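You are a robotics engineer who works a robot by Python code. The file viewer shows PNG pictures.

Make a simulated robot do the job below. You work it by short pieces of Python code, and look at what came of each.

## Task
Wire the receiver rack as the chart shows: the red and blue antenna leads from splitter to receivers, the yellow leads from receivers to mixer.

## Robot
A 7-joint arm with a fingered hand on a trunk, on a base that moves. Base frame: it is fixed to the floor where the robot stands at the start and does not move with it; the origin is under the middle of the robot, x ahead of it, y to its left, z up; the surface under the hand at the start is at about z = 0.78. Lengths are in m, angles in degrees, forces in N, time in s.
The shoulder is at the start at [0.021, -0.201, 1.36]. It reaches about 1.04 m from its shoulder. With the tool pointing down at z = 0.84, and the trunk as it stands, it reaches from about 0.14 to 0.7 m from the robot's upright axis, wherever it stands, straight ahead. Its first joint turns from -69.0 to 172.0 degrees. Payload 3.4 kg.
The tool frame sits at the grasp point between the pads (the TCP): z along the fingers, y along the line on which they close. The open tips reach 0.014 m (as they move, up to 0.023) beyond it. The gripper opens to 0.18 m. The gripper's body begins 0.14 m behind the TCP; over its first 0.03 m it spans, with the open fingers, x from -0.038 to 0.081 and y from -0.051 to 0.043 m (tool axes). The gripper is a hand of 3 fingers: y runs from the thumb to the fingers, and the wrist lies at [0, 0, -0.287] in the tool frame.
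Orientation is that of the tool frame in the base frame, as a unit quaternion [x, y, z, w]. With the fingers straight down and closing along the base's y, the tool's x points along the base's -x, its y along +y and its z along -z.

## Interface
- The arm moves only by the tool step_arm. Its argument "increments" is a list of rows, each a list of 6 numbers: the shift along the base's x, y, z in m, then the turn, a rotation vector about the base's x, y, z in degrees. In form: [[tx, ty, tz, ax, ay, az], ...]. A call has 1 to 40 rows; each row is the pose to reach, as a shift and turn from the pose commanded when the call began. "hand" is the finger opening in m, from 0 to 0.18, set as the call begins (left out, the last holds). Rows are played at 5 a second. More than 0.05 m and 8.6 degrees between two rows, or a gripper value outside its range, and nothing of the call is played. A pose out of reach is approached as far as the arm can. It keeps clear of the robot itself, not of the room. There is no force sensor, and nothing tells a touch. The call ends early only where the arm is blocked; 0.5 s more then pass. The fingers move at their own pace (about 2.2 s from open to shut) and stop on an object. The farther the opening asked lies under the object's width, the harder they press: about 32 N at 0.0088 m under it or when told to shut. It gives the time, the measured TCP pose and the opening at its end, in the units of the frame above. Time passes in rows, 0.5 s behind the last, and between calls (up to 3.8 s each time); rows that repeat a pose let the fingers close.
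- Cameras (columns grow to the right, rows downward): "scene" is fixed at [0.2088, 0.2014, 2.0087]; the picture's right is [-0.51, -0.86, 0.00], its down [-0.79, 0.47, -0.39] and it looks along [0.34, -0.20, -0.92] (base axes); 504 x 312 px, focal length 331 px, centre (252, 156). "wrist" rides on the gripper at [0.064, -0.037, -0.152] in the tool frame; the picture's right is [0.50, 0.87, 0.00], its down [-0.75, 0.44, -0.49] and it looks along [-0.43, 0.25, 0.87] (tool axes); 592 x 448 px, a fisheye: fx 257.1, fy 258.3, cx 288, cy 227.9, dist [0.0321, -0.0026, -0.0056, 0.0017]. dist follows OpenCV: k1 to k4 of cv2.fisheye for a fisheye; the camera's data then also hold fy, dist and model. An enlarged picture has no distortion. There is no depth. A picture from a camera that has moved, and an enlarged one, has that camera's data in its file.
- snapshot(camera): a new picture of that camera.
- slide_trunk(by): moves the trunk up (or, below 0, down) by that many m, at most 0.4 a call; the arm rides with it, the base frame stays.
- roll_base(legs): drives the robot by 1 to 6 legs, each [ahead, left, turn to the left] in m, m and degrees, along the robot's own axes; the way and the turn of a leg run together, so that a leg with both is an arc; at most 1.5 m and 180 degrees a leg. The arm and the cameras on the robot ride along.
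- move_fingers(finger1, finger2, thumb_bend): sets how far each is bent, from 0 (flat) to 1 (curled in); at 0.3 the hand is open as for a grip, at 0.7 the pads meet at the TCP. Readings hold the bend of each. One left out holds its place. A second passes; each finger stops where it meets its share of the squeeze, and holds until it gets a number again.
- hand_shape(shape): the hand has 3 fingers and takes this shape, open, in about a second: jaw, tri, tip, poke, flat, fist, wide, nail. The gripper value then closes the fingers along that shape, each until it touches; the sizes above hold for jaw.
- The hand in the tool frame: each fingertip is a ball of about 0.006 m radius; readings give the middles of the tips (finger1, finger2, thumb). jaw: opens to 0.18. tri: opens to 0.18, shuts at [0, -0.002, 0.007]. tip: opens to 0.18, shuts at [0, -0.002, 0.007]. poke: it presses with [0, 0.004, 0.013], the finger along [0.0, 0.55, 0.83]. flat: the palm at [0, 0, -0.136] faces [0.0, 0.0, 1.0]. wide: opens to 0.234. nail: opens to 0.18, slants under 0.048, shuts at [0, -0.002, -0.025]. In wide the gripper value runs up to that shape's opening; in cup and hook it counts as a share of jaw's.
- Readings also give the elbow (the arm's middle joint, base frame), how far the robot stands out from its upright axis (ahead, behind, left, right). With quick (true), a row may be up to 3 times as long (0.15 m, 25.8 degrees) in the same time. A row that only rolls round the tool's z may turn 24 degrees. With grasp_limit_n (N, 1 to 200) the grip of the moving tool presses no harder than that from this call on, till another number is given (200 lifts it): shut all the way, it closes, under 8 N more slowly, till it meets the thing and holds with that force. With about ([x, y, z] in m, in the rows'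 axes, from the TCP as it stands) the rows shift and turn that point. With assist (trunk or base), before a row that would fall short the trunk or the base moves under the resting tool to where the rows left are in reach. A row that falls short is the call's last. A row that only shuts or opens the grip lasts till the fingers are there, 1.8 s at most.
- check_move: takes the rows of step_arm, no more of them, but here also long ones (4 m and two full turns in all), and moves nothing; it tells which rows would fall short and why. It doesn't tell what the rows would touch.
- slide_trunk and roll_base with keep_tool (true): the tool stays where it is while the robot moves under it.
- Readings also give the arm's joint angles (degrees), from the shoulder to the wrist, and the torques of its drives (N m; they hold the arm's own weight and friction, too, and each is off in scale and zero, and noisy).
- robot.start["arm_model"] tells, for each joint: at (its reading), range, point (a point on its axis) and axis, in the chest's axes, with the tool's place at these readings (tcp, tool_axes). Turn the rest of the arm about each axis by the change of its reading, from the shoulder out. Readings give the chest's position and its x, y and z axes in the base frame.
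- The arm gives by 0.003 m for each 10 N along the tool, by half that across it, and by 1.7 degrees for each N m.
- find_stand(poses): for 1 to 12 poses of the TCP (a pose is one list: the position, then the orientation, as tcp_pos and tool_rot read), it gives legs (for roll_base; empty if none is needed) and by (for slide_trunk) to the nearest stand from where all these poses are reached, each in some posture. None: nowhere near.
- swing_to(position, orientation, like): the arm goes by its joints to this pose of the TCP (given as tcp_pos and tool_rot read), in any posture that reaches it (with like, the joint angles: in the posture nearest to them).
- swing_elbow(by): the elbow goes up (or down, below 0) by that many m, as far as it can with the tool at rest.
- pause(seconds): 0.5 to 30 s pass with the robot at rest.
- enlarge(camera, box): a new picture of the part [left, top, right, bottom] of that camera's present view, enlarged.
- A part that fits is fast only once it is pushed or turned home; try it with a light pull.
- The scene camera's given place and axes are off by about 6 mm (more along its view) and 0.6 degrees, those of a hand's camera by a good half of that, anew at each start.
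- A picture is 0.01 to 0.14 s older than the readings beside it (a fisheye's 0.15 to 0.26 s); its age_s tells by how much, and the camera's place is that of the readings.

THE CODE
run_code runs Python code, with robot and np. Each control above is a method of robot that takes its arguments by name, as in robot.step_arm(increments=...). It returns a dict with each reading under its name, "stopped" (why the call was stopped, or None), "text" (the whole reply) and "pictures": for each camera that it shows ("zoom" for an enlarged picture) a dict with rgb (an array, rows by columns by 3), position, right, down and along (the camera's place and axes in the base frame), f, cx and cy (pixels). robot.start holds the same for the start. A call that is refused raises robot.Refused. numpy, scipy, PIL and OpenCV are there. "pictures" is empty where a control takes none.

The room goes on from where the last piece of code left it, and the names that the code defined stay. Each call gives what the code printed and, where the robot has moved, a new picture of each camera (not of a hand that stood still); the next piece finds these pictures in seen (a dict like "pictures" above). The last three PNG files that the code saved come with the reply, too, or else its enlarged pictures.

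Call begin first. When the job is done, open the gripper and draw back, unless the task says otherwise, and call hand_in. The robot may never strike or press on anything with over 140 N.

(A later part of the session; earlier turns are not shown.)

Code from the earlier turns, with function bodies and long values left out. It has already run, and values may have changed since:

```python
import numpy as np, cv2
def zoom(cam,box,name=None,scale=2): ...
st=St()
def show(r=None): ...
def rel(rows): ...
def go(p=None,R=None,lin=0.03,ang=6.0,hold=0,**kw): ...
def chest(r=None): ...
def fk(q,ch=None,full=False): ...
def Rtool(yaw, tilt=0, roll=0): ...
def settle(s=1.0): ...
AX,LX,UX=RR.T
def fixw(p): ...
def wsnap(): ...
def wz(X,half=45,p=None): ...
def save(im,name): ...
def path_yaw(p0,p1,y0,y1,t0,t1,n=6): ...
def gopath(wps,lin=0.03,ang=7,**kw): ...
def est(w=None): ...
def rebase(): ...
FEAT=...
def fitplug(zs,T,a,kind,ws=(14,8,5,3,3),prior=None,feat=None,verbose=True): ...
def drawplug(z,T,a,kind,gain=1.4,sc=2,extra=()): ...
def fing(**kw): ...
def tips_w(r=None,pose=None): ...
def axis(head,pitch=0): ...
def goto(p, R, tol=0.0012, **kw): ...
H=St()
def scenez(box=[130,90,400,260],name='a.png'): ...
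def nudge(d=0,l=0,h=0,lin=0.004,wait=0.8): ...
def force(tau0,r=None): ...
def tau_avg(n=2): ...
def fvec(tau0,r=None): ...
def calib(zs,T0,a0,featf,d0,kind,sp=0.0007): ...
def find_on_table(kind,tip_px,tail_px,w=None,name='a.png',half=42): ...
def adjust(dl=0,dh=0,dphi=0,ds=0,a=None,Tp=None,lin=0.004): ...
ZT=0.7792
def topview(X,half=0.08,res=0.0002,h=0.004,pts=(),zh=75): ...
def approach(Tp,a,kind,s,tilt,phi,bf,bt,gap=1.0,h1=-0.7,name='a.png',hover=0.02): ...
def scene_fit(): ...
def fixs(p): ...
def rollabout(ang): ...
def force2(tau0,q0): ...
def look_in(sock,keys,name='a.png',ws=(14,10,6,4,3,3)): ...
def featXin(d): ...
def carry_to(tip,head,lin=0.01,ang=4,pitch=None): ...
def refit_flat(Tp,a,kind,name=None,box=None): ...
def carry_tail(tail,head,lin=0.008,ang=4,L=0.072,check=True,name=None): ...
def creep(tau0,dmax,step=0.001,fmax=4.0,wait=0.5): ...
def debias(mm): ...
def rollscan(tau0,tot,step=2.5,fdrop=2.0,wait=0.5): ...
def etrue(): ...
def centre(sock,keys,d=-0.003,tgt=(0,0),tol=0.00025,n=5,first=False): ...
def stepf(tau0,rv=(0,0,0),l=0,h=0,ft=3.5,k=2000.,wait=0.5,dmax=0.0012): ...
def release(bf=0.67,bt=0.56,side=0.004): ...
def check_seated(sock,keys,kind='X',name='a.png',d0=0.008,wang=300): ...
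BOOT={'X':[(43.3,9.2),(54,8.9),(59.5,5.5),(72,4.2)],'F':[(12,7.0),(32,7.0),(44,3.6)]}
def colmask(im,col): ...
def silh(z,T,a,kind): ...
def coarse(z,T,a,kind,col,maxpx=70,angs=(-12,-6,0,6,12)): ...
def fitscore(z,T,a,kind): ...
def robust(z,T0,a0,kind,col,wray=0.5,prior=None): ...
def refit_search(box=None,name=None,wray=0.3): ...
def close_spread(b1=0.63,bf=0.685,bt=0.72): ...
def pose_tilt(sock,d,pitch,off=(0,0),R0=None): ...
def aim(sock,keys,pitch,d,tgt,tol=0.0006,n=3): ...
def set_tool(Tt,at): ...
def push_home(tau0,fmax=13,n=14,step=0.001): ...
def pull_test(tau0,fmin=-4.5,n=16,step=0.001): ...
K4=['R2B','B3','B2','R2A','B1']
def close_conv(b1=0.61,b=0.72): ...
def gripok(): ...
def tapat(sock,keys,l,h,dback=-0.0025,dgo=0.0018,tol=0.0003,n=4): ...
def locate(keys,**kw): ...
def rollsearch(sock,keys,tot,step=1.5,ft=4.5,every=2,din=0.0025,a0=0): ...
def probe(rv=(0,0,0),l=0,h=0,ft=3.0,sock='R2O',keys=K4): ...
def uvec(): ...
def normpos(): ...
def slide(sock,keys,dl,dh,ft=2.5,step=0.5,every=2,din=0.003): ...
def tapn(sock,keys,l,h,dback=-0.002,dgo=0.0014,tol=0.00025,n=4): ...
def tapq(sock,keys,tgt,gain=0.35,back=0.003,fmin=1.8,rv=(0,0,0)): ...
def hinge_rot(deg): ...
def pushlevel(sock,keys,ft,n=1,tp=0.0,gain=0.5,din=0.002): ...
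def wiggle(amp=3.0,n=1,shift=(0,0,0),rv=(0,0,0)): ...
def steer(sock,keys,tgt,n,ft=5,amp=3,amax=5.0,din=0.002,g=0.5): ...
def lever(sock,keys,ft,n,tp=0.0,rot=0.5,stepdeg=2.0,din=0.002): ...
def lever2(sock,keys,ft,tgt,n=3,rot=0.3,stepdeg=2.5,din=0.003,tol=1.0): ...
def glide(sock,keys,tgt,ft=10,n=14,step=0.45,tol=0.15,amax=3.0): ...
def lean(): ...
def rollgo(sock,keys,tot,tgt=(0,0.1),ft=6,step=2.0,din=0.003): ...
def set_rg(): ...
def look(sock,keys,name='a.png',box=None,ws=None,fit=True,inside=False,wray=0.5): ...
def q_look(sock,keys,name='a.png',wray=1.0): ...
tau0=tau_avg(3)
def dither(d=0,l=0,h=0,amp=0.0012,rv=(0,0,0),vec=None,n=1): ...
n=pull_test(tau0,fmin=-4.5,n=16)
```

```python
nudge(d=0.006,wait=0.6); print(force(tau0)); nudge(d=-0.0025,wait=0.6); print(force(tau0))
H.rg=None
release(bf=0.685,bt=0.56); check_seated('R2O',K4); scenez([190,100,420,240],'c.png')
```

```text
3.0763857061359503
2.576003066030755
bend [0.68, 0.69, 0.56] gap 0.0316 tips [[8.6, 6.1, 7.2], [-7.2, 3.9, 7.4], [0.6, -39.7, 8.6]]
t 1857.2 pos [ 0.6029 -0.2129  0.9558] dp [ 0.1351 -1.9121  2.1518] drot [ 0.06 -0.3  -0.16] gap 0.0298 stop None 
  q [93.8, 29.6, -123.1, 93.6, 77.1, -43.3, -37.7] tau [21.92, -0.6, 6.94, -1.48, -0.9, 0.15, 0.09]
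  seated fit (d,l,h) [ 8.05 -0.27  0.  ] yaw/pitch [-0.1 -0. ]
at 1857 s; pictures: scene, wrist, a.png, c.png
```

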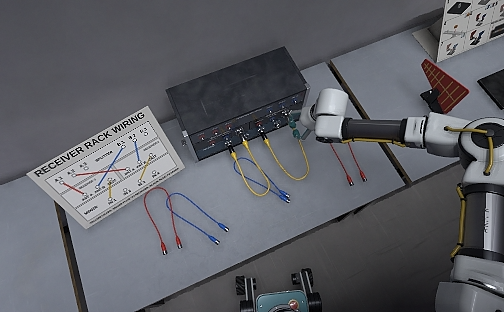

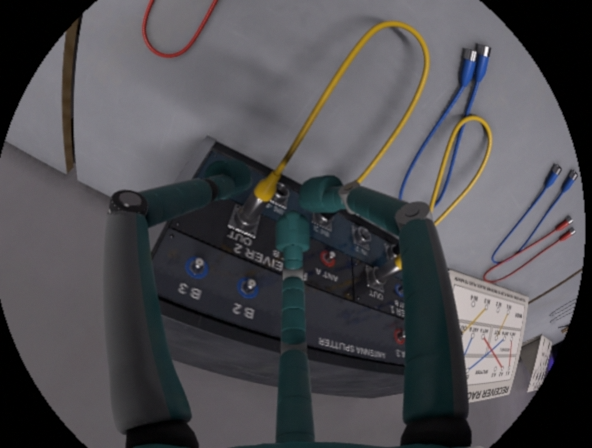

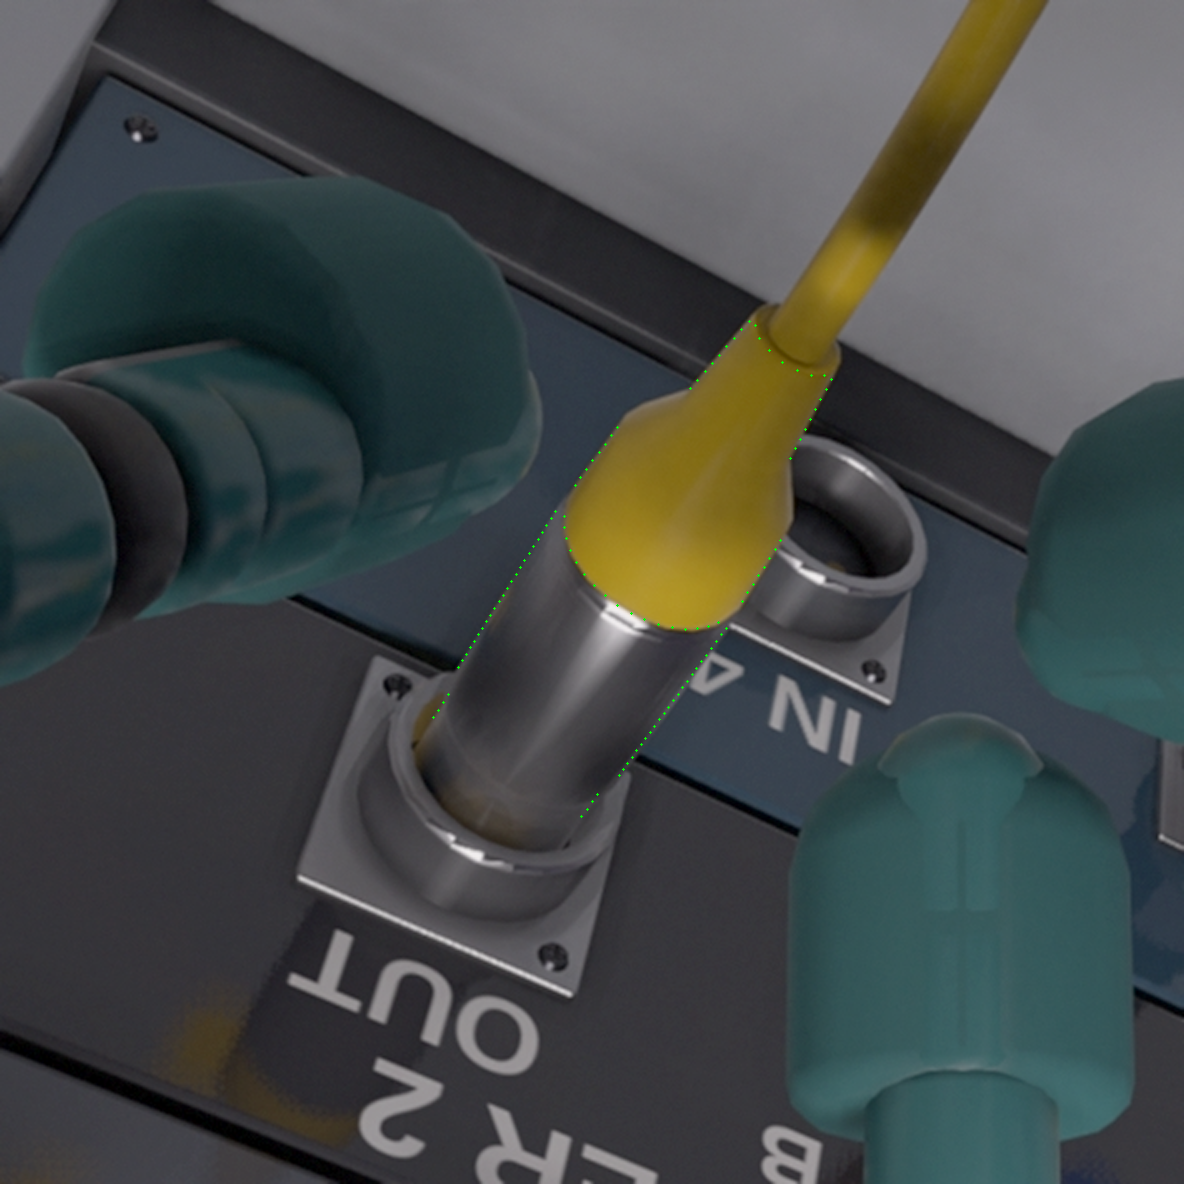

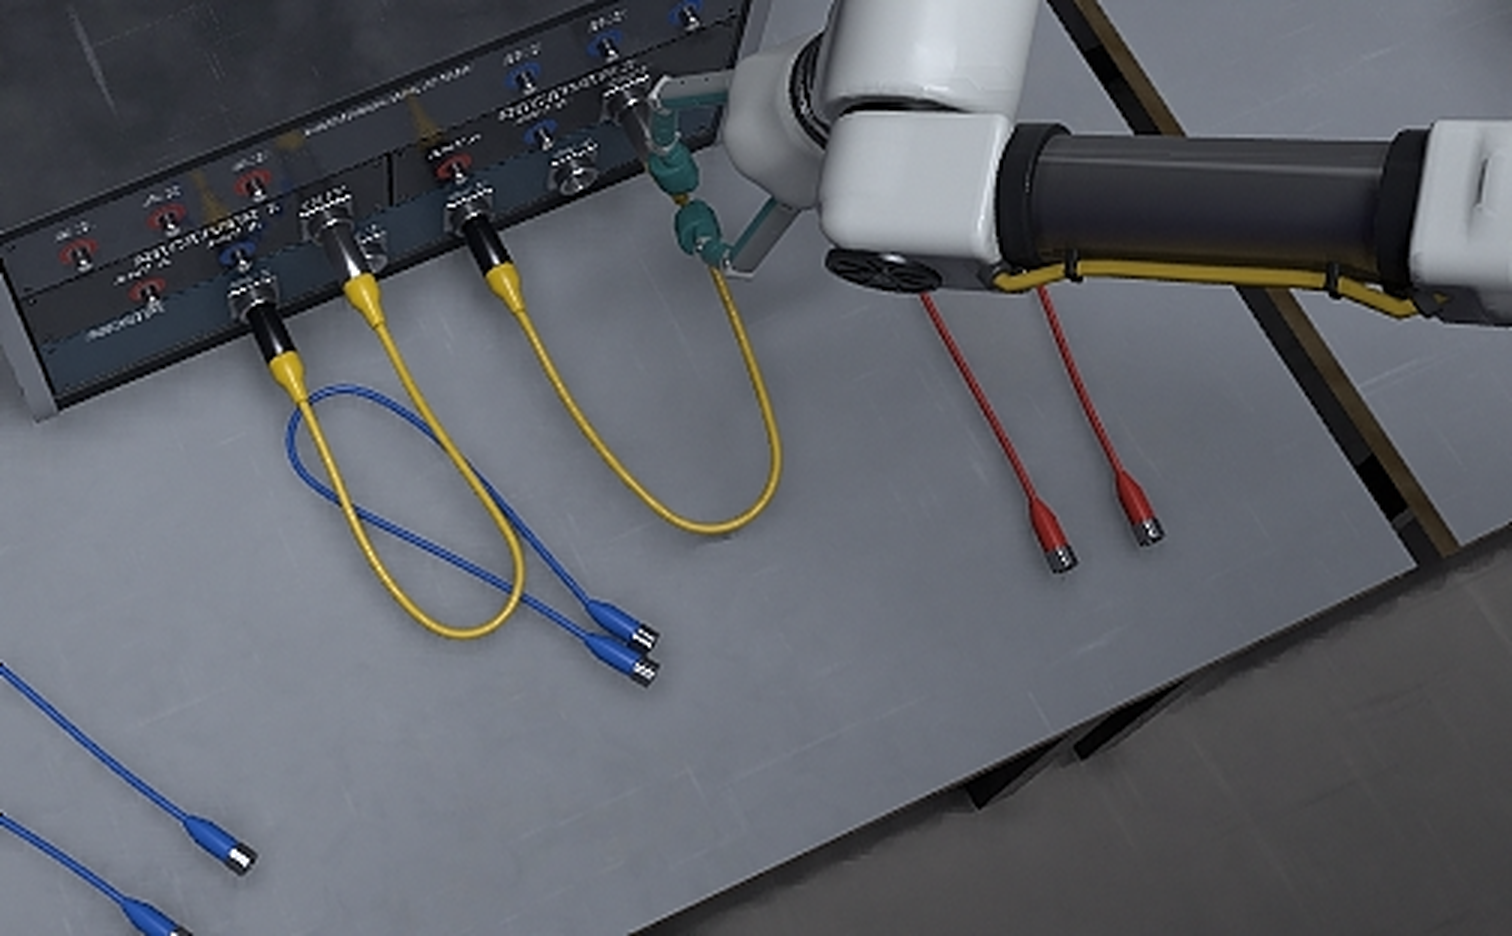

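```python
fing(finger1=0.62,finger2=0.62,thumb_bend=0.58)
p1=np.array([0.52,-0.18,0.98]); go(p1,Rtool(-8,15))
p2=np.array([0.385,-0.08,0.87])
path=path_yaw(p1,p2+[0,0,0.05],-8,-160,15,5,n=6)+[(p2,Rtool(-160,5))]
r=robot.check_move(increments=rel(path)); print(r['text'][:500])
```

```text
bend [0.62, 0.62, 0.56] gap 0.0379 tips [[20.6, 11.5, 7.1], [-21.0, 12.5, 6.8], [0.0, -35.9, 6.8]]
every row is in reach
fingertips at the last pose, as now bent (base frame): [[0.407, -0.085, 0.861], [0.367, -0.1, 0.865], [0.371, -0.047, 0.863]]
at 1860 s; pictures: scene, wrist
```

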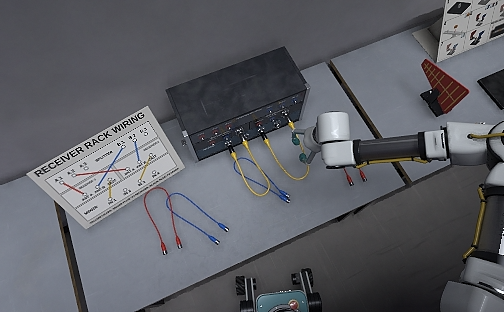

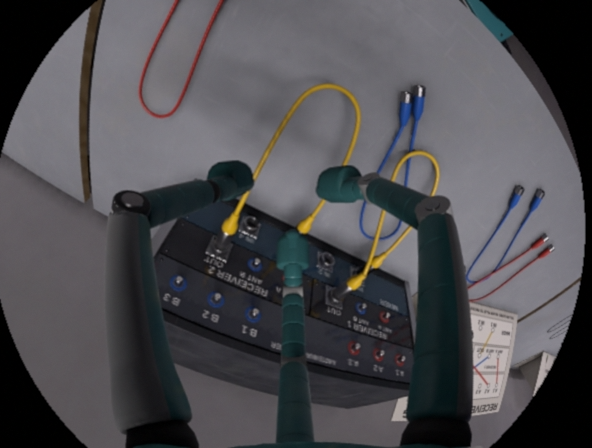

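```python
gopath(path); settle(0.8); rebase(); show()
w=wsnap(); X=np.array([0.395,-0.075,ZT+0.007]); z=wz(X,50,w); save(z['rgb'],'a.png'); save(topview(X,0.05,0.0001,50),'b.png')
```

```text
t 1866.0 pos [ 0.3824 -0.0788  0.8703] dp [ 0.2762  1.1586 -0.1217] drot [ 0.02 -0.03  0.01] gap 0.0377 stop None 
  q [76.4, 30.2, -112.6, 114.8, 69.5, -73.1, 135.5] tau [18.51, 0.17, 6.84, 3.01, -0.8, 0.0, 0.09]
at 1866 s; pictures: scene, wrist, a.png, b.png
```

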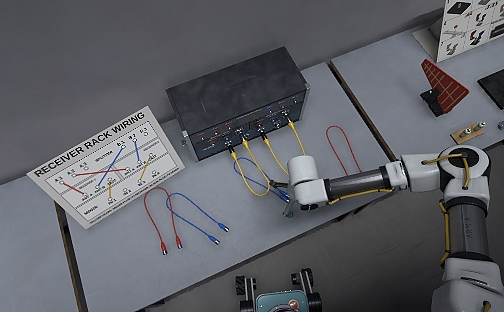

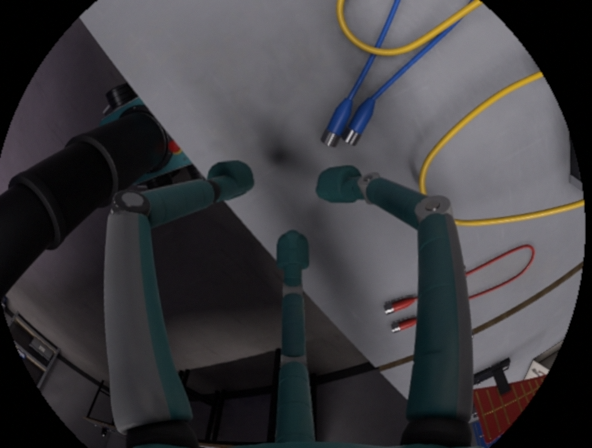

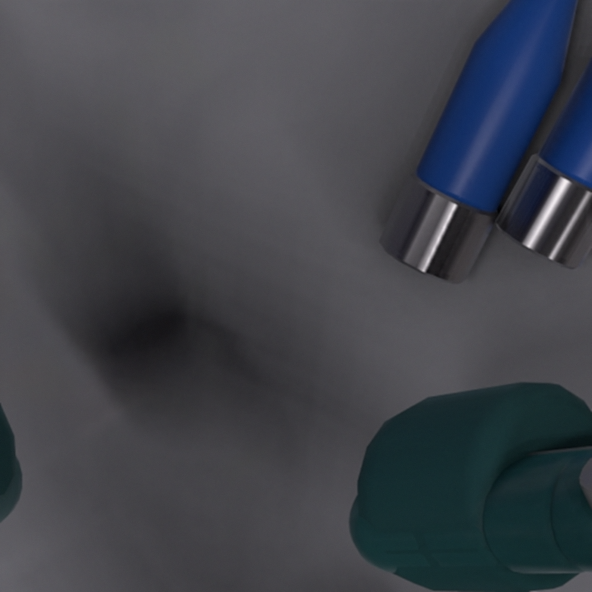

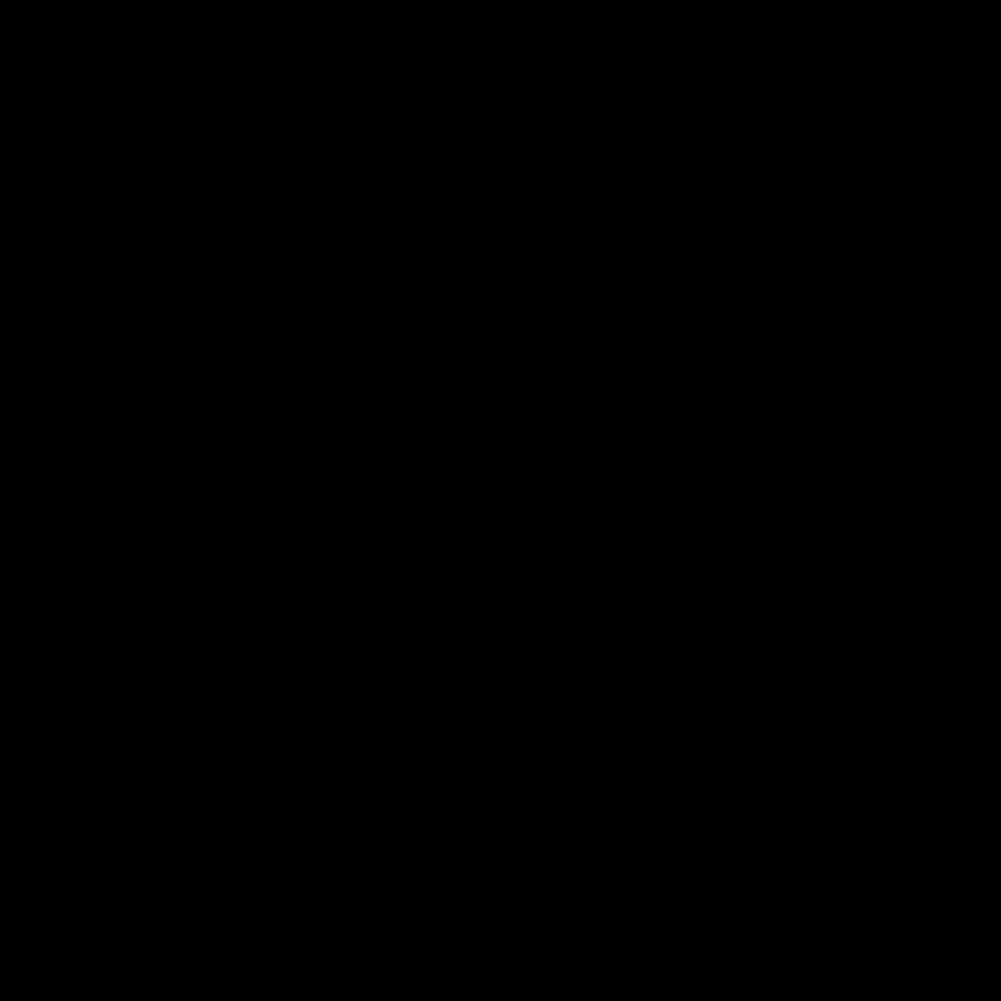

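```python
H.col='b'
T1,a1=find_on_table('F',(328,146),(348,100),w,None,half=32); T2,a2=find_on_table('F',(350,144),(372,99),w,None,half=32)
zs=[wz(T1-a1*0.022,32,w)]
C=T1-a1*0.022
for yaw,tilt,dz,back in [(-160,0,0.035,0.0),(-160,28,0.04,0.0),(-200,15,0.04,0.0),(-120,15,0.04,0.0),(-160,-15,0.05,-0.03)]:
    goto(C+[0,0,dz]-axis(yaw)*back,Rtool(yaw,tilt)); w_=wsnap(); zs.append(wz(C,38,w_))
ims=[drawplug(z,T1,a1,'F') for z in zs]; ims=[cv2.resize(i,(592,592),interpolation=cv2.INTER_AREA) for i in ims]
save(np.vstack([np.hstack(ims[:3]),np.hstack(ims[3:])]),'a.png')
```

```text
(X, half=0.08, res=0.0002, h=0.004, pts=(), zh=75)
fit tip [ 0.4178 -0.0814  0.7866] head -152.1 pitch -0.1 n 82 med 0.23 sd [0.08 0.11 0.38 0.1  0.32]
fit tip [ 0.4333 -0.0909  0.7863] head -154.9 pitch -0.6 n 78 med 0.4 sd [0.08 0.12 0.4  0.13 0.34]
at 1881 s; pictures: scene, wrist, a.png
```

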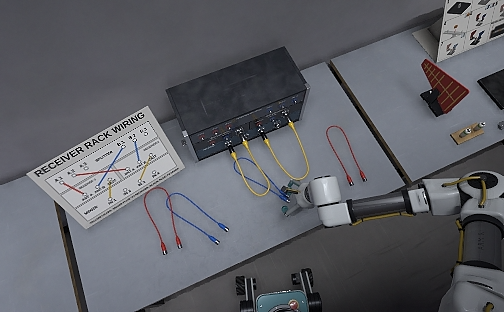

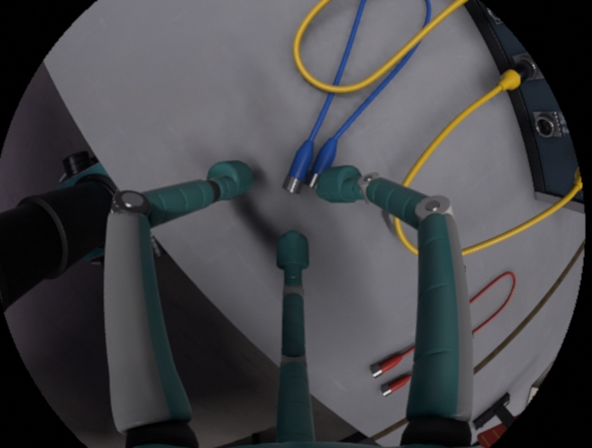

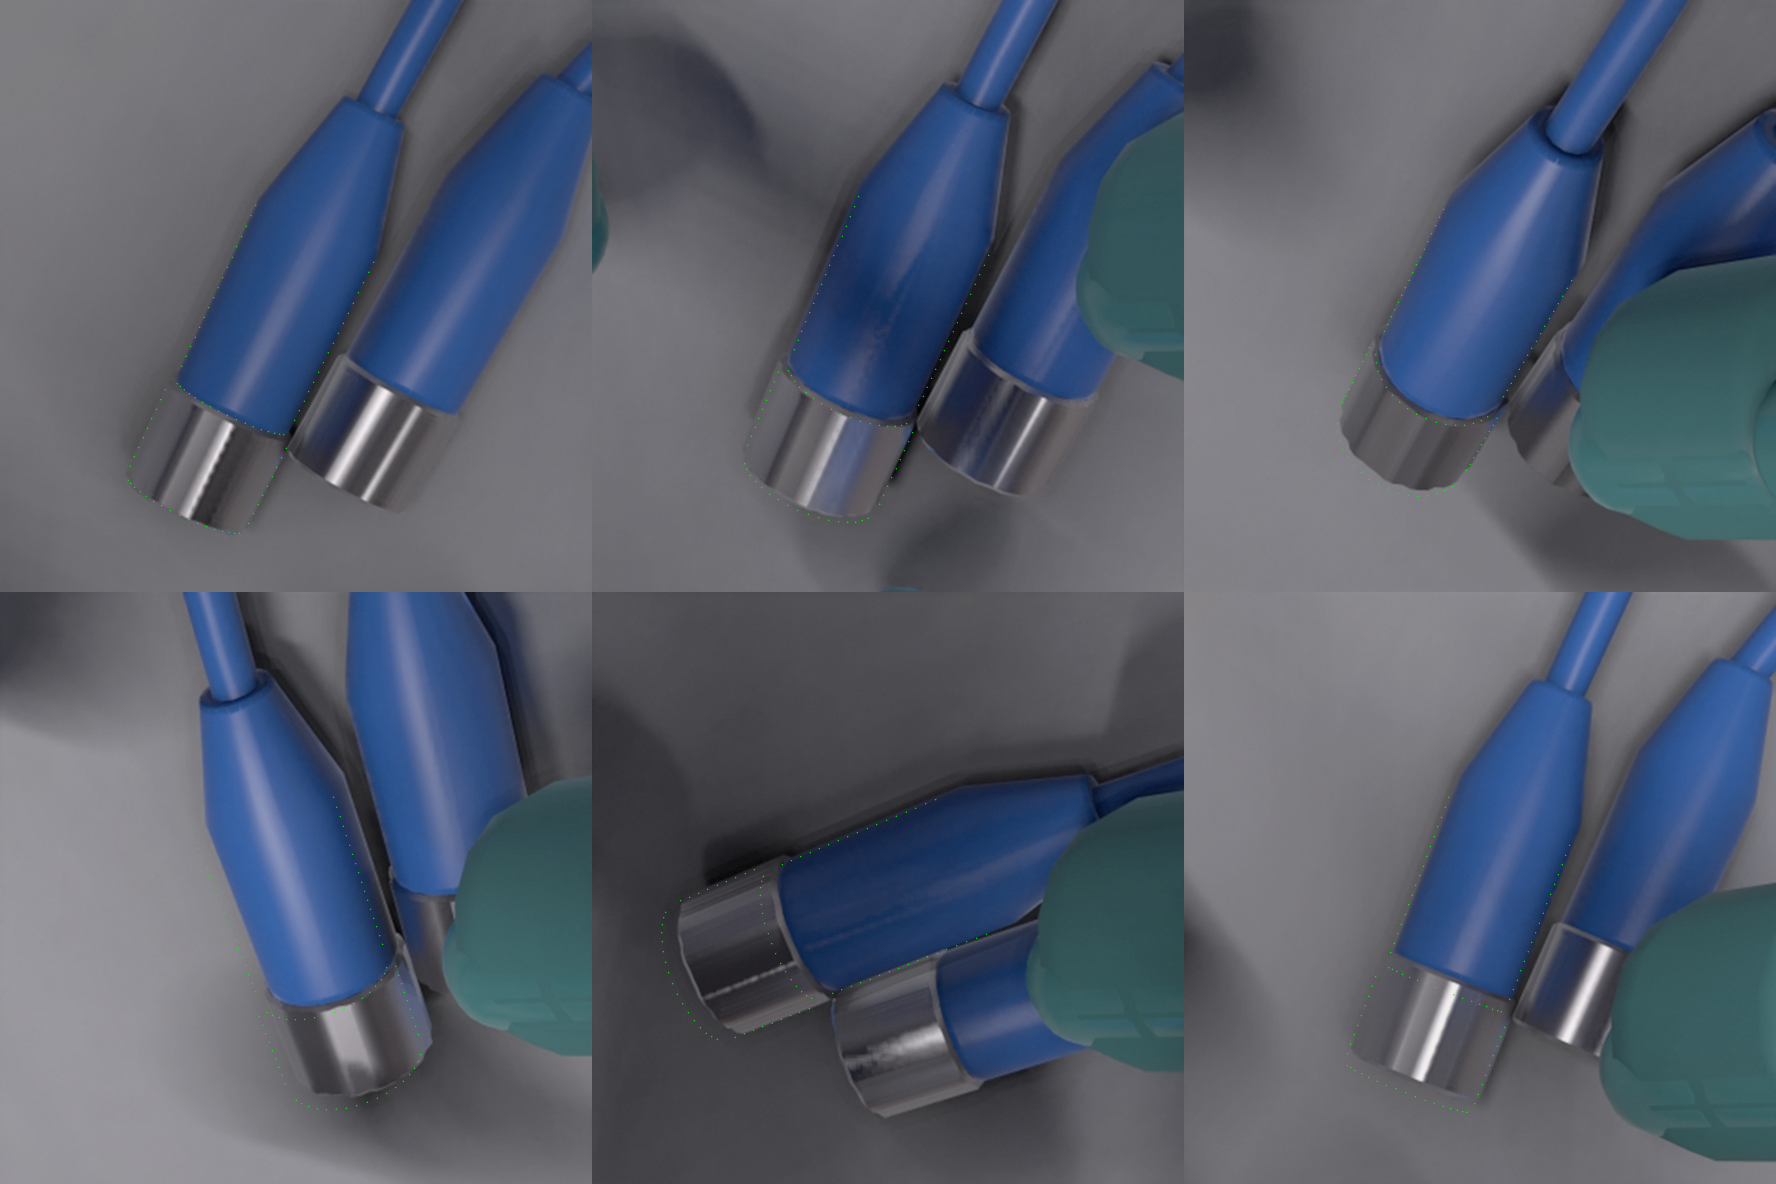

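```python
def featF(d):
    rs,L1,rb,s2,s3,r3=d; k=(r3-rb)/(s3-s2)
    return [('line',1.5,L1-1.5,rs,rs,9),('line',L1+1.5,s2-1,rb,rb,18),('line',s2+1.2,s3-1.2,rb+k*1.2,r3-k*1.2,11),('arc',0.2,rs-0.1),('arc',L1,rb),('arc',s3,r3-0.15,np.linspace(-60,60,7))]
Tc,ac,Cc,dF=calib(zs,T1,a1,featF,[7.6,12,7.0,33.5,46.5,3.4],'F',sp=0.001)
FEAT['F']=featF(dF); FEAT['Fin']=[f for i,f in enumerate(FEAT['F']) if i!=3]; BOOT['F']=[(dF[1],dF[2]),(dF[3],dF[2]),(dF[4],dF[5])]
ims=[drawplug(z,Tc-c,ac,'F') for z,c in zip(zs,Cc)]; ims=[cv2.resize(i,(700,700),interpolation=cv2.INTER_AREA) for i in ims]
save(np.vstack([np.hstack(ims[:3]),np.hstack(ims[3:])]),'a.png'); print(Tc[2]-ZT)
```

```text
T [ 0.4191 -0.0813  0.7852] head -152.1084366580568 pitch -0.2810372927950783 
cam [[ 1.0717  0.585   1.1726]
 [ 0.7091 -0.3477 -0.6086]
 [ 0.1986 -0.2714 -0.8464]
 [-0.4123  0.7514 -0.43  ]
 [-0.7632 -0.5907 -0.3824]
 [-0.804  -0.1262  1.0947]] 
dims [ 7.7487 11.7253  7.0973 31.6807 43.6823  3.5324] sd [0.06 0.09 0.06 0.26 0.34 0.04]
0.006001079755738159
at 1881 s; pictures: none, as the robot has not moved
```

```python
def refit_table(kind,T0,a,name='a.png',half=42,w=None,ws=(14,10,6,4,3,3)):
    w=w or wsnap(); h=ZT+(0.0093 if kind=='X' else 0.0073); L=0.072 if kind=='X' else 0.044
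    z=wz(T0-a*L/2,half,w)
    Tt,aa=fitplug([z],T0,a,kind,ws=ws,prior=lambda T,a:[(T[2]-h)*1000*2,a[2]*60])
    if name: save(drawplug(z,Tt,aa,kind),name)
    return Tt,aa
fing(finger1=0.70,finger2=0.70,thumb_bend=0.42)
a=axis(-152.1); l=np.cross([0,0,1],a); R=Rtool(-153,0)
Cd=np.array([0.4191,-0.0813,0])-a*0.066+l*0.0115   # middle of the two domes
p=Cd-R.apply([0,0.0045,0]); p[2]=ZT+0.04
goto(p,R); rebase(); p[2]=ZT+0.026; goto(p,R,lin=0.008)
z=zoom('wrist',[215,95,395,275],'a.png'); print((tips_w()[:,2]-ZT)*1000)
```

```text
bend [0.7, 0.7, 0.42] gap 0.0578 tips [[5.9, 2.9, 7.9], [-6.2, 3.8, 7.2], [-0.4, -69.0, 7.9]]
[16.4901 17.2206 16.3989]
at 1887 s; pictures: scene, wrist, a.png
```

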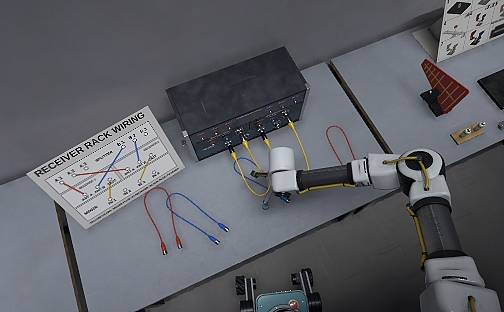

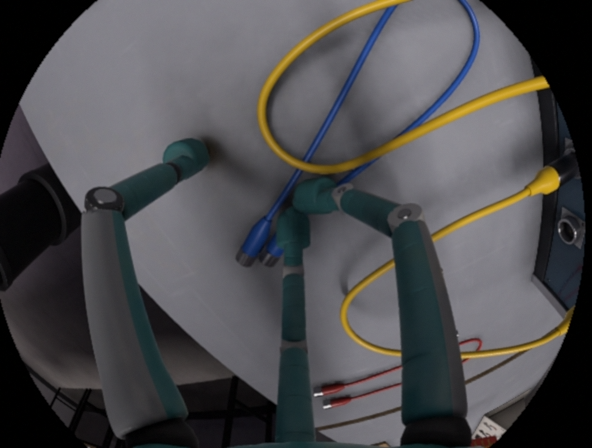

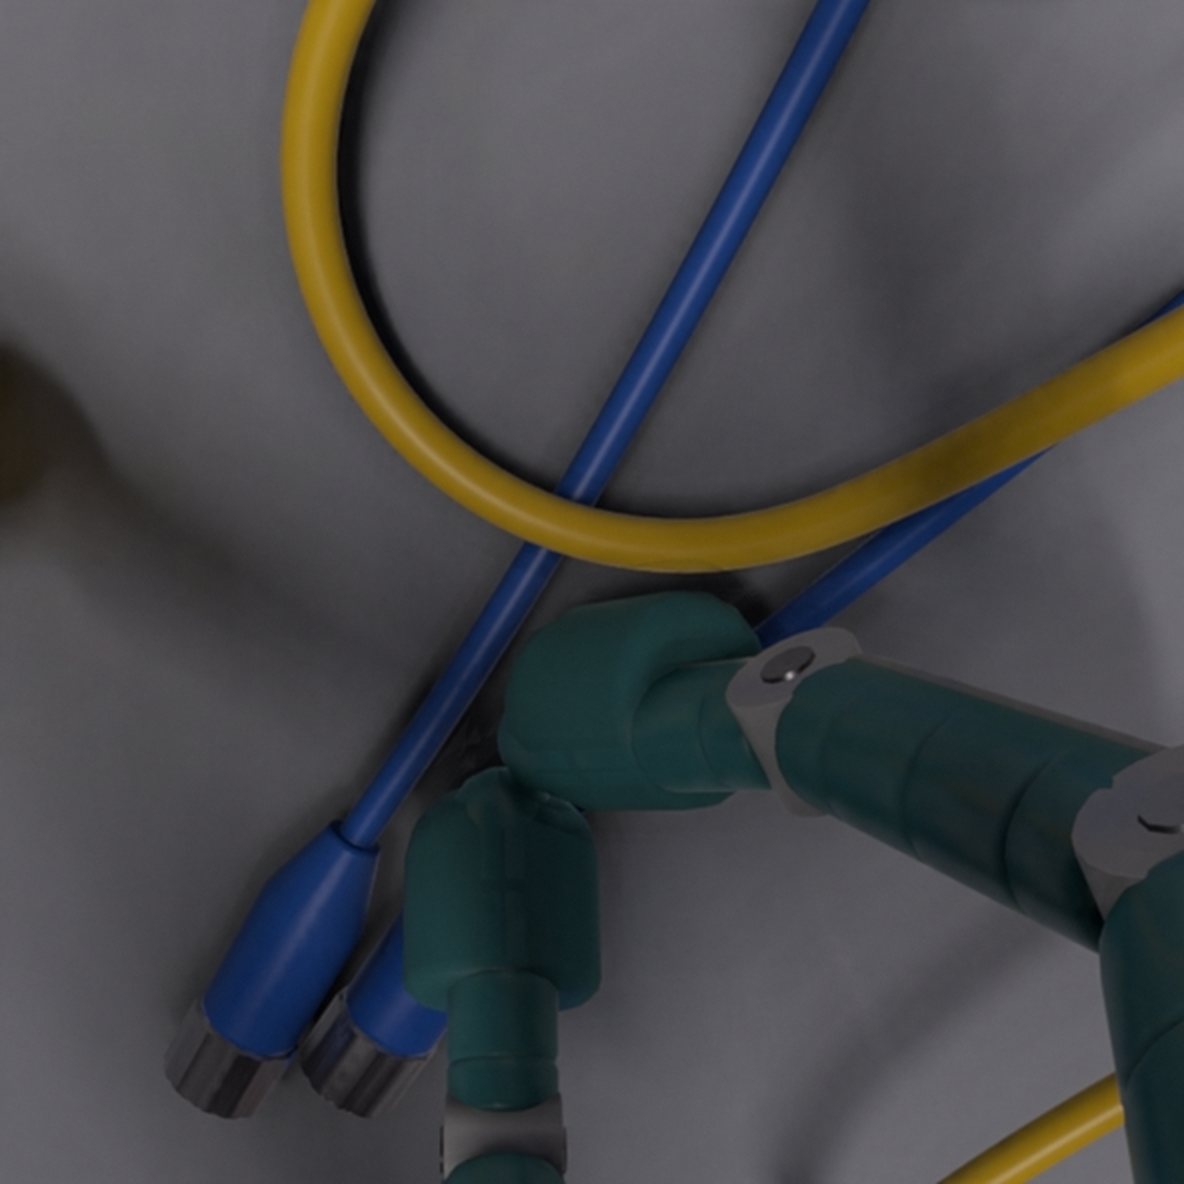

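```python
H.Tt=np.array([0,0,0.007]); tau0=tau_avg(2)
go(st.p+np.array([0,0,-0.004])-l*0.001,lin=0.002); settle(0.5); print(fvec(tau0),(tips_w()[:,2]-ZT)*1000)
go(st.p+np.array([0,0,-0.003])-l*0.002,lin=0.002); settle(0.5); print(fvec(tau0),(tips_w()[:,2]-ZT)*1000)
go(st.p-l*0.008+a*0.005,lin=0.003); go(st.p-l*0.034+a*0.022,lin=0.005); settle(0.5); print(fvec(tau0),(tips_w()[:,2]-ZT)*1000)
go(st.p+l*0.004+[0,0,0.005],lin=0.004); go(st.p+[0,0,0.03],lin=0.01); fing(finger1=0.6,finger2=0.6,thumb_bend=0.55)
goto(np.array([0.44,-0.075,ZT+0.055]),Rtool(-155,5)); w=wsnap(); save(w['rgb'],'a.png')
```

```text
[ 0.0731  0.1183 -0.3507] [14.1901 14.9206 14.0989]
[-0.0732 -0.0571 -0.4676] [10.6901 11.5171 10.5989]
[-0.3094  0.3298  0.5657] [11.6901 13.0206 11.5989]
bend [0.6, 0.6, 0.55] gap 0.0448 tips [[25.4, 14.3, 7.4], [-24.4, 14.3, 7.0], [-0.6, -40.4, 6.6]]
at 1900 s; pictures: scene, wrist, a.png
```

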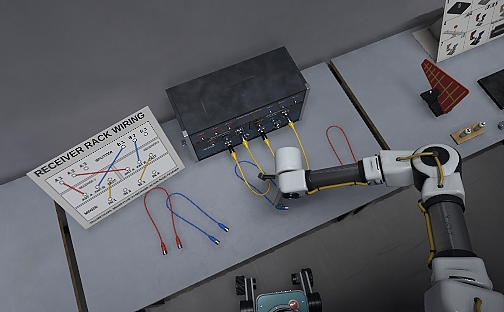

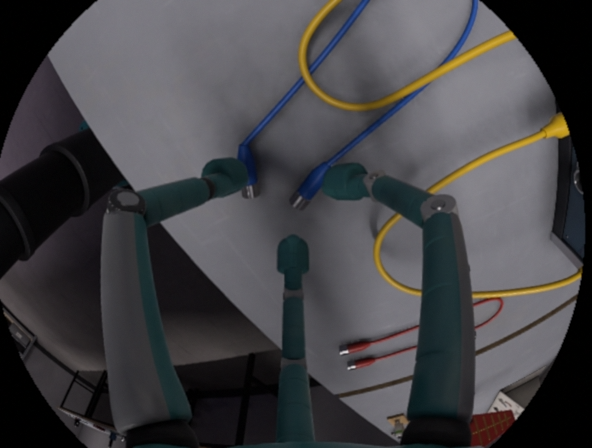

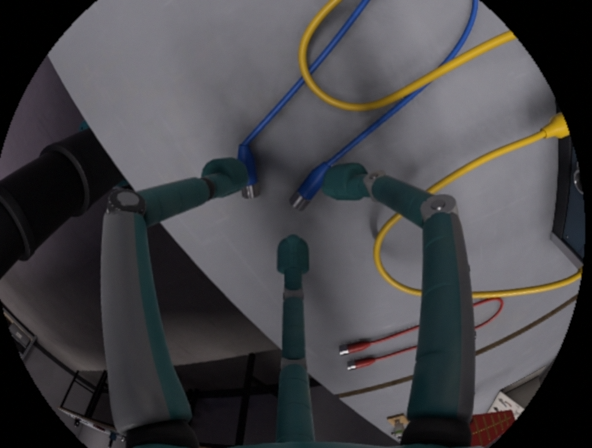

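```python
H.col='b'; BOXH=[236,146,336,246]
Tp,a=find_on_table('F',(295,207),(326,165),w,None,half=36)
fing(finger1=0.695,finger2=0.695,thumb_bend=0.585)
Tp,a=approach(Tp,a,'F',s=24,tilt=6,phi=0,bf=0.695,bt=0.585,h1=0.6,gap=2.5)
settle(0.5); Tp,a=refit_flat(Tp,a,'F','a.png'); print((tips_w()[:,2]-ZT)*1000)
```

```text
fit tip [ 0.4289 -0.093   0.786 ] head -158.4 pitch -0.8 n 96 med 0.36 sd [0.14 0.15 0.26 0.09 0.28]
bend [0.69, 0.69, 0.58] gap 0.0235 tips [[7.6, 4.3, 7.6], [-7.1, 4.3, 8.1], [1.0, -33.5, 6.8]]
fit tip [ 0.4285 -0.0918  0.7855] head -158.3 pitch -0.7 n 115 med 0.18 sd [0.13 0.09 0.2  0.05 0.18]
  tips (s,l,h) [[31.5, 16.3, 5.8], [18.3, 16.3, 7.2], [24.9, -20.4, 6.5]] head -158.2 z 0.7852
  tips (s,l,h) [[31.1, 16.0, 1.8], [18.0, 16.0, 3.2], [24.6, -20.7, 2.4]] head -158.2 z 0.7849
fit tip [ 0.4284 -0.0933  0.7856] head -158.2 pitch 0.0 n 108 med 0.23 sd [0.15 0.11 0.22 0.05 0.18]
[[30.2, 15.4, 1.8], [17.2, 15.9, 2.8], [25.4, -21.9, 3.2]]
[8.0377 8.98   9.3403]
at 1907 s; pictures: scene, wrist, a.png
```

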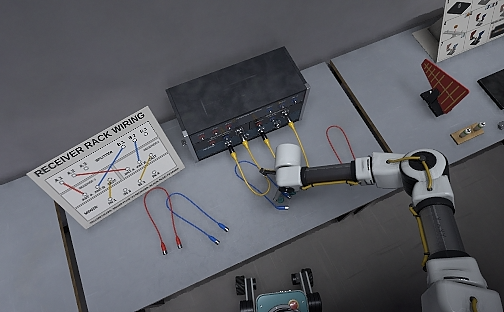

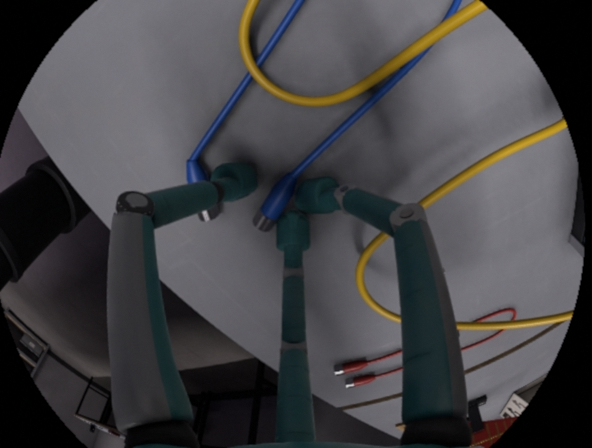

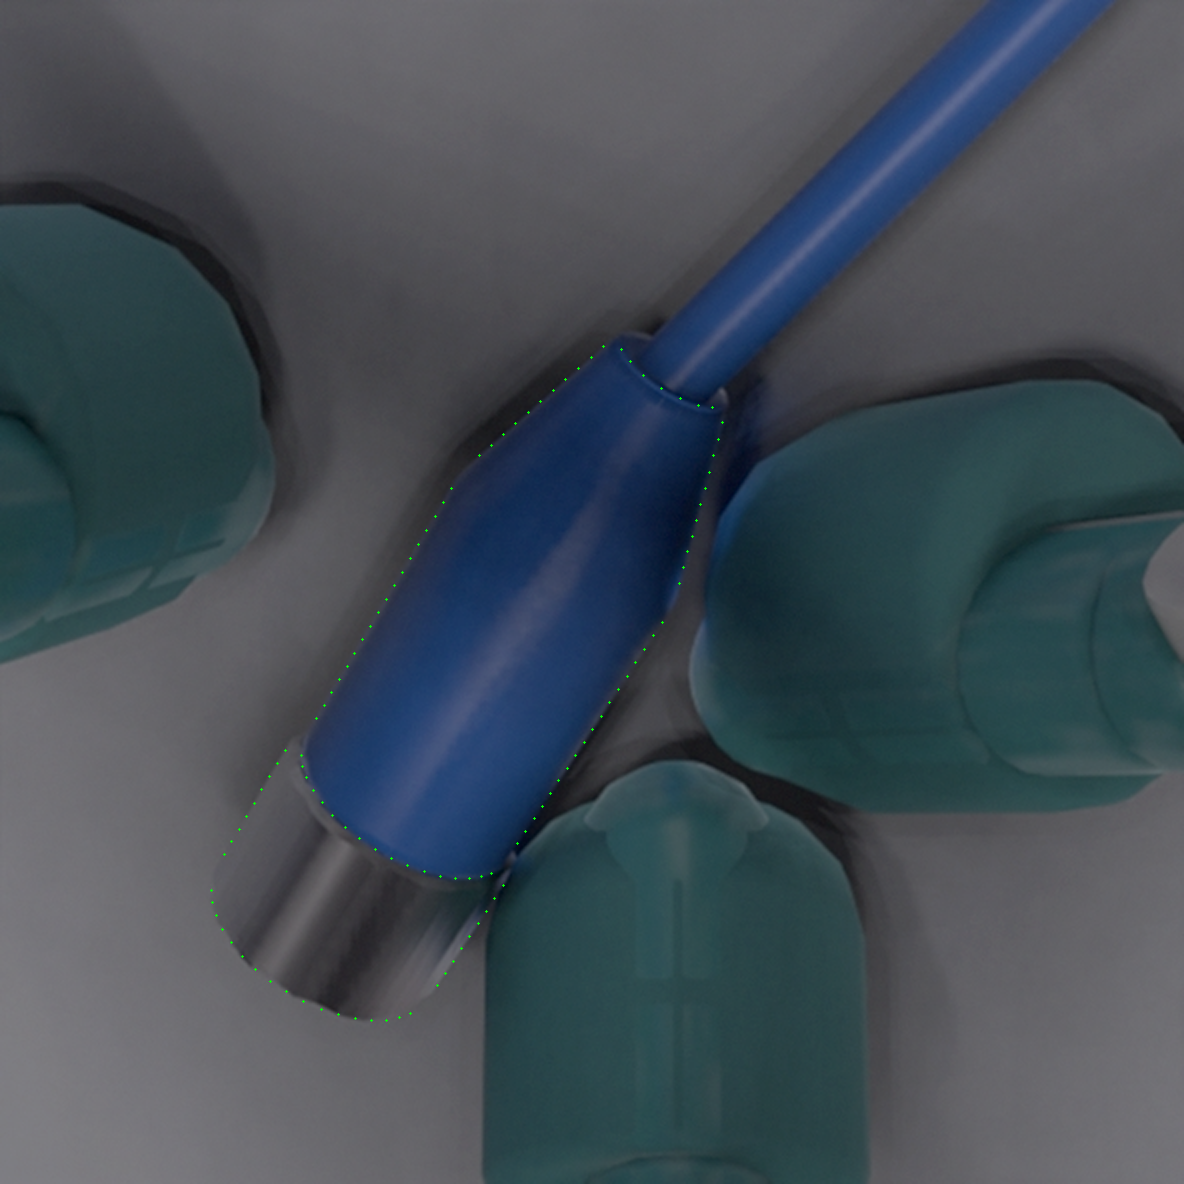

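```python
def forced(tau0,u,r=None,pt=None):
    r=r or st.r; p,R,pts,axs=fk(r['joint angles'],chest(r),True); tip=p+R@(np.array([0,0,0.01]) if pt is None else pt)
    J=np.cross(axs,tip-pts); dt=np.array(r['joint torques'])-tau0
    w=1/np.array([1.2,1.2,0.6,0.6,0.1,0.1,0.05]); j=J@u
    return float((j*w*w)@dt/((j*w)@(j*w)))
def touchdown(n=6,step=0.0006,fm=1.5):
    t0=tau_avg(2); out=[]
    for i in range(n):
        go(st.p-np.array([0,0,step])); settle(0.5); f=forced(t0,np.array([0,0,-1.])); out.append((round(f,1),round((est()[0][2]-ZT)*1000,1)))
        if f>fm: break
    print('  touch',out,(tips_w()[:,2]-ZT).round(4)*1000)
adjust(ds=-1.5,a=a); touchdown(n=5)
```

```text
touch [(-1.6, np.float64(16.2)), (-2.3, np.float64(14.7)), (5.2, np.float64(14.8))] [7.2 8.3 7.4]
at 1914 s; pictures: scene, wrist
```

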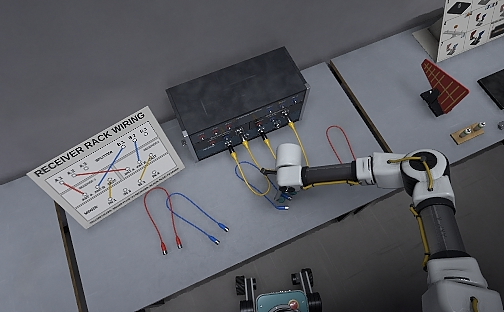

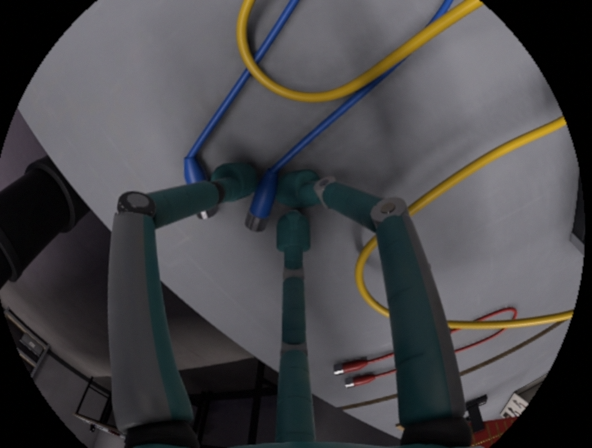

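```python
print(st.r['bend'],st.r['fingertips'])
go(st.p+np.array([0,0,0.002])); settle(0.6); print(st.r['bend'],st.r['fingertips'])
fing(finger1=0.695,finger2=0.695,thumb_bend=0.585)
z=zoom('wrist',BOXH,'a.png')
```

```text
[0.72, 0.69, 0.58] [[0.0047, -0.0093, 0.0068], [-0.0073, 0.0053, 0.007], [0.001, -0.0325, 0.007]]
[0.68, 0.69, 0.58] [[0.0061, 0.0122, 0.0057], [-0.0079, 0.0041, 0.0069], [-0.0003, -0.0327, 0.0069]]
bend [0.66, 0.69, 0.58] gap 0.0339 tips [[8.4, 14.5, 6.2], [-7.9, 4.1, 6.9], [0.0, -32.9, 8.5]]
at 1917 s; pictures: scene, wrist, a.png
```

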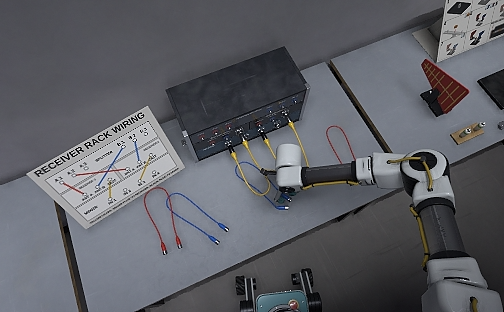

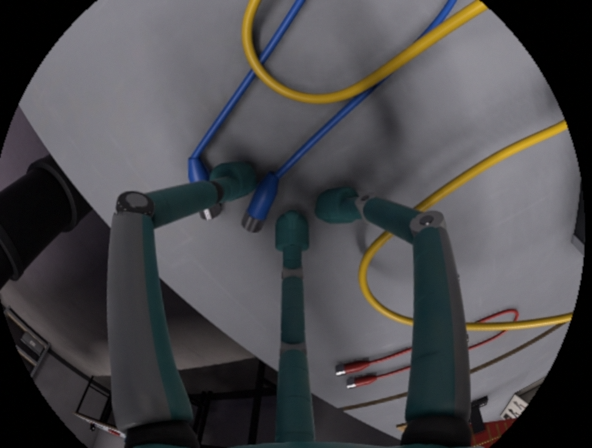

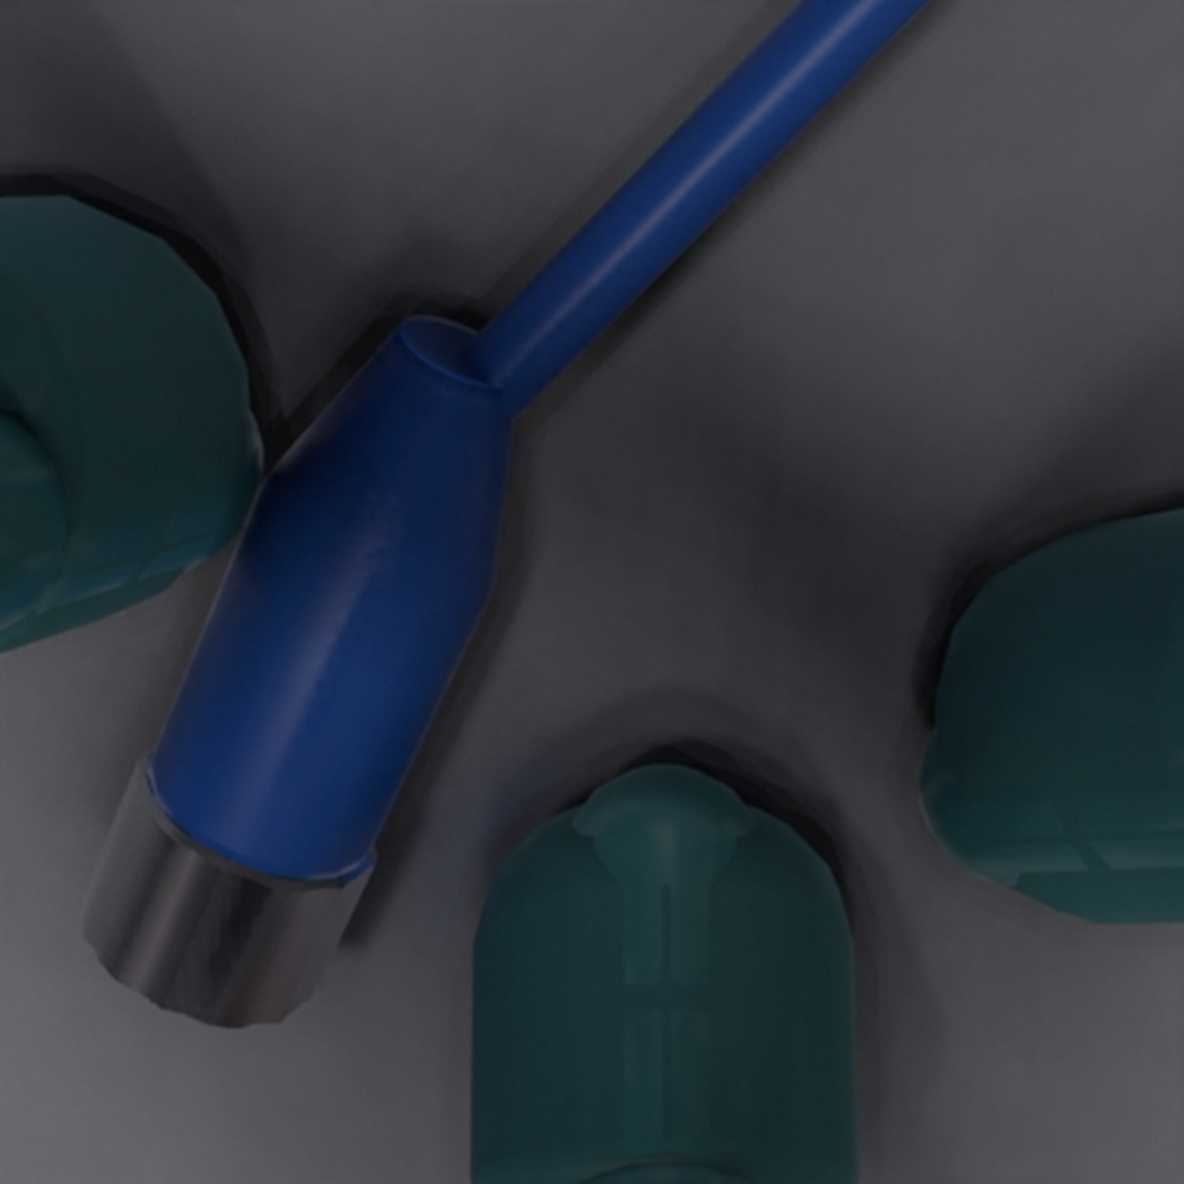

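```python
go(st.p+np.array([0,0,0.005])); settle(0.5); print(st.r['fingertips'])
fing(finger1=0.66,finger2=0.66,thumb_bend=0.585); fing(finger1=0.695,finger2=0.695,thumb_bend=0.58)
z=fixw(zoom('wrist',BOXH)); Tp=Tp-np.cross([0,0,1],a)*0.006
Tp,a=coarse(z,Tp,a,'F','b',maxpx=90); Tp,a=refit_flat(Tp,a,'F','a.png'); print((tips_w()[:,2]-ZT)*1000)
```

```text
[[0.0069, 0.0054, 0.0074], [-0.0079, 0.0041, 0.0069], [0.0001, -0.0336, 0.0066]]
bend [0.66, 0.66, 0.58] gap 0.0288 tips [[13.0, 7.9, 6.8], [-14.6, 8.5, 7.6], [0.1, -33.6, 6.6]]
bend [0.69, 0.69, 0.57] gap 0.0258 tips [[7.3, 4.8, 7.0], [-7.0, 3.8, 7.4], [0.0, -36.0, 6.8]]
fit tip [ 0.417  -0.09    0.7847] head -161.1 pitch 0.0 n 113 med 0.25 sd [0.18 0.11 0.24 0.06 0.17]
[[39.0, 22.2, 4.8], [24.8, 21.9, 5.9], [29.9, -18.2, 5.7]]
[11.3681 12.4824 12.3319]
at 1921 s; pictures: scene, wrist, a.png
```

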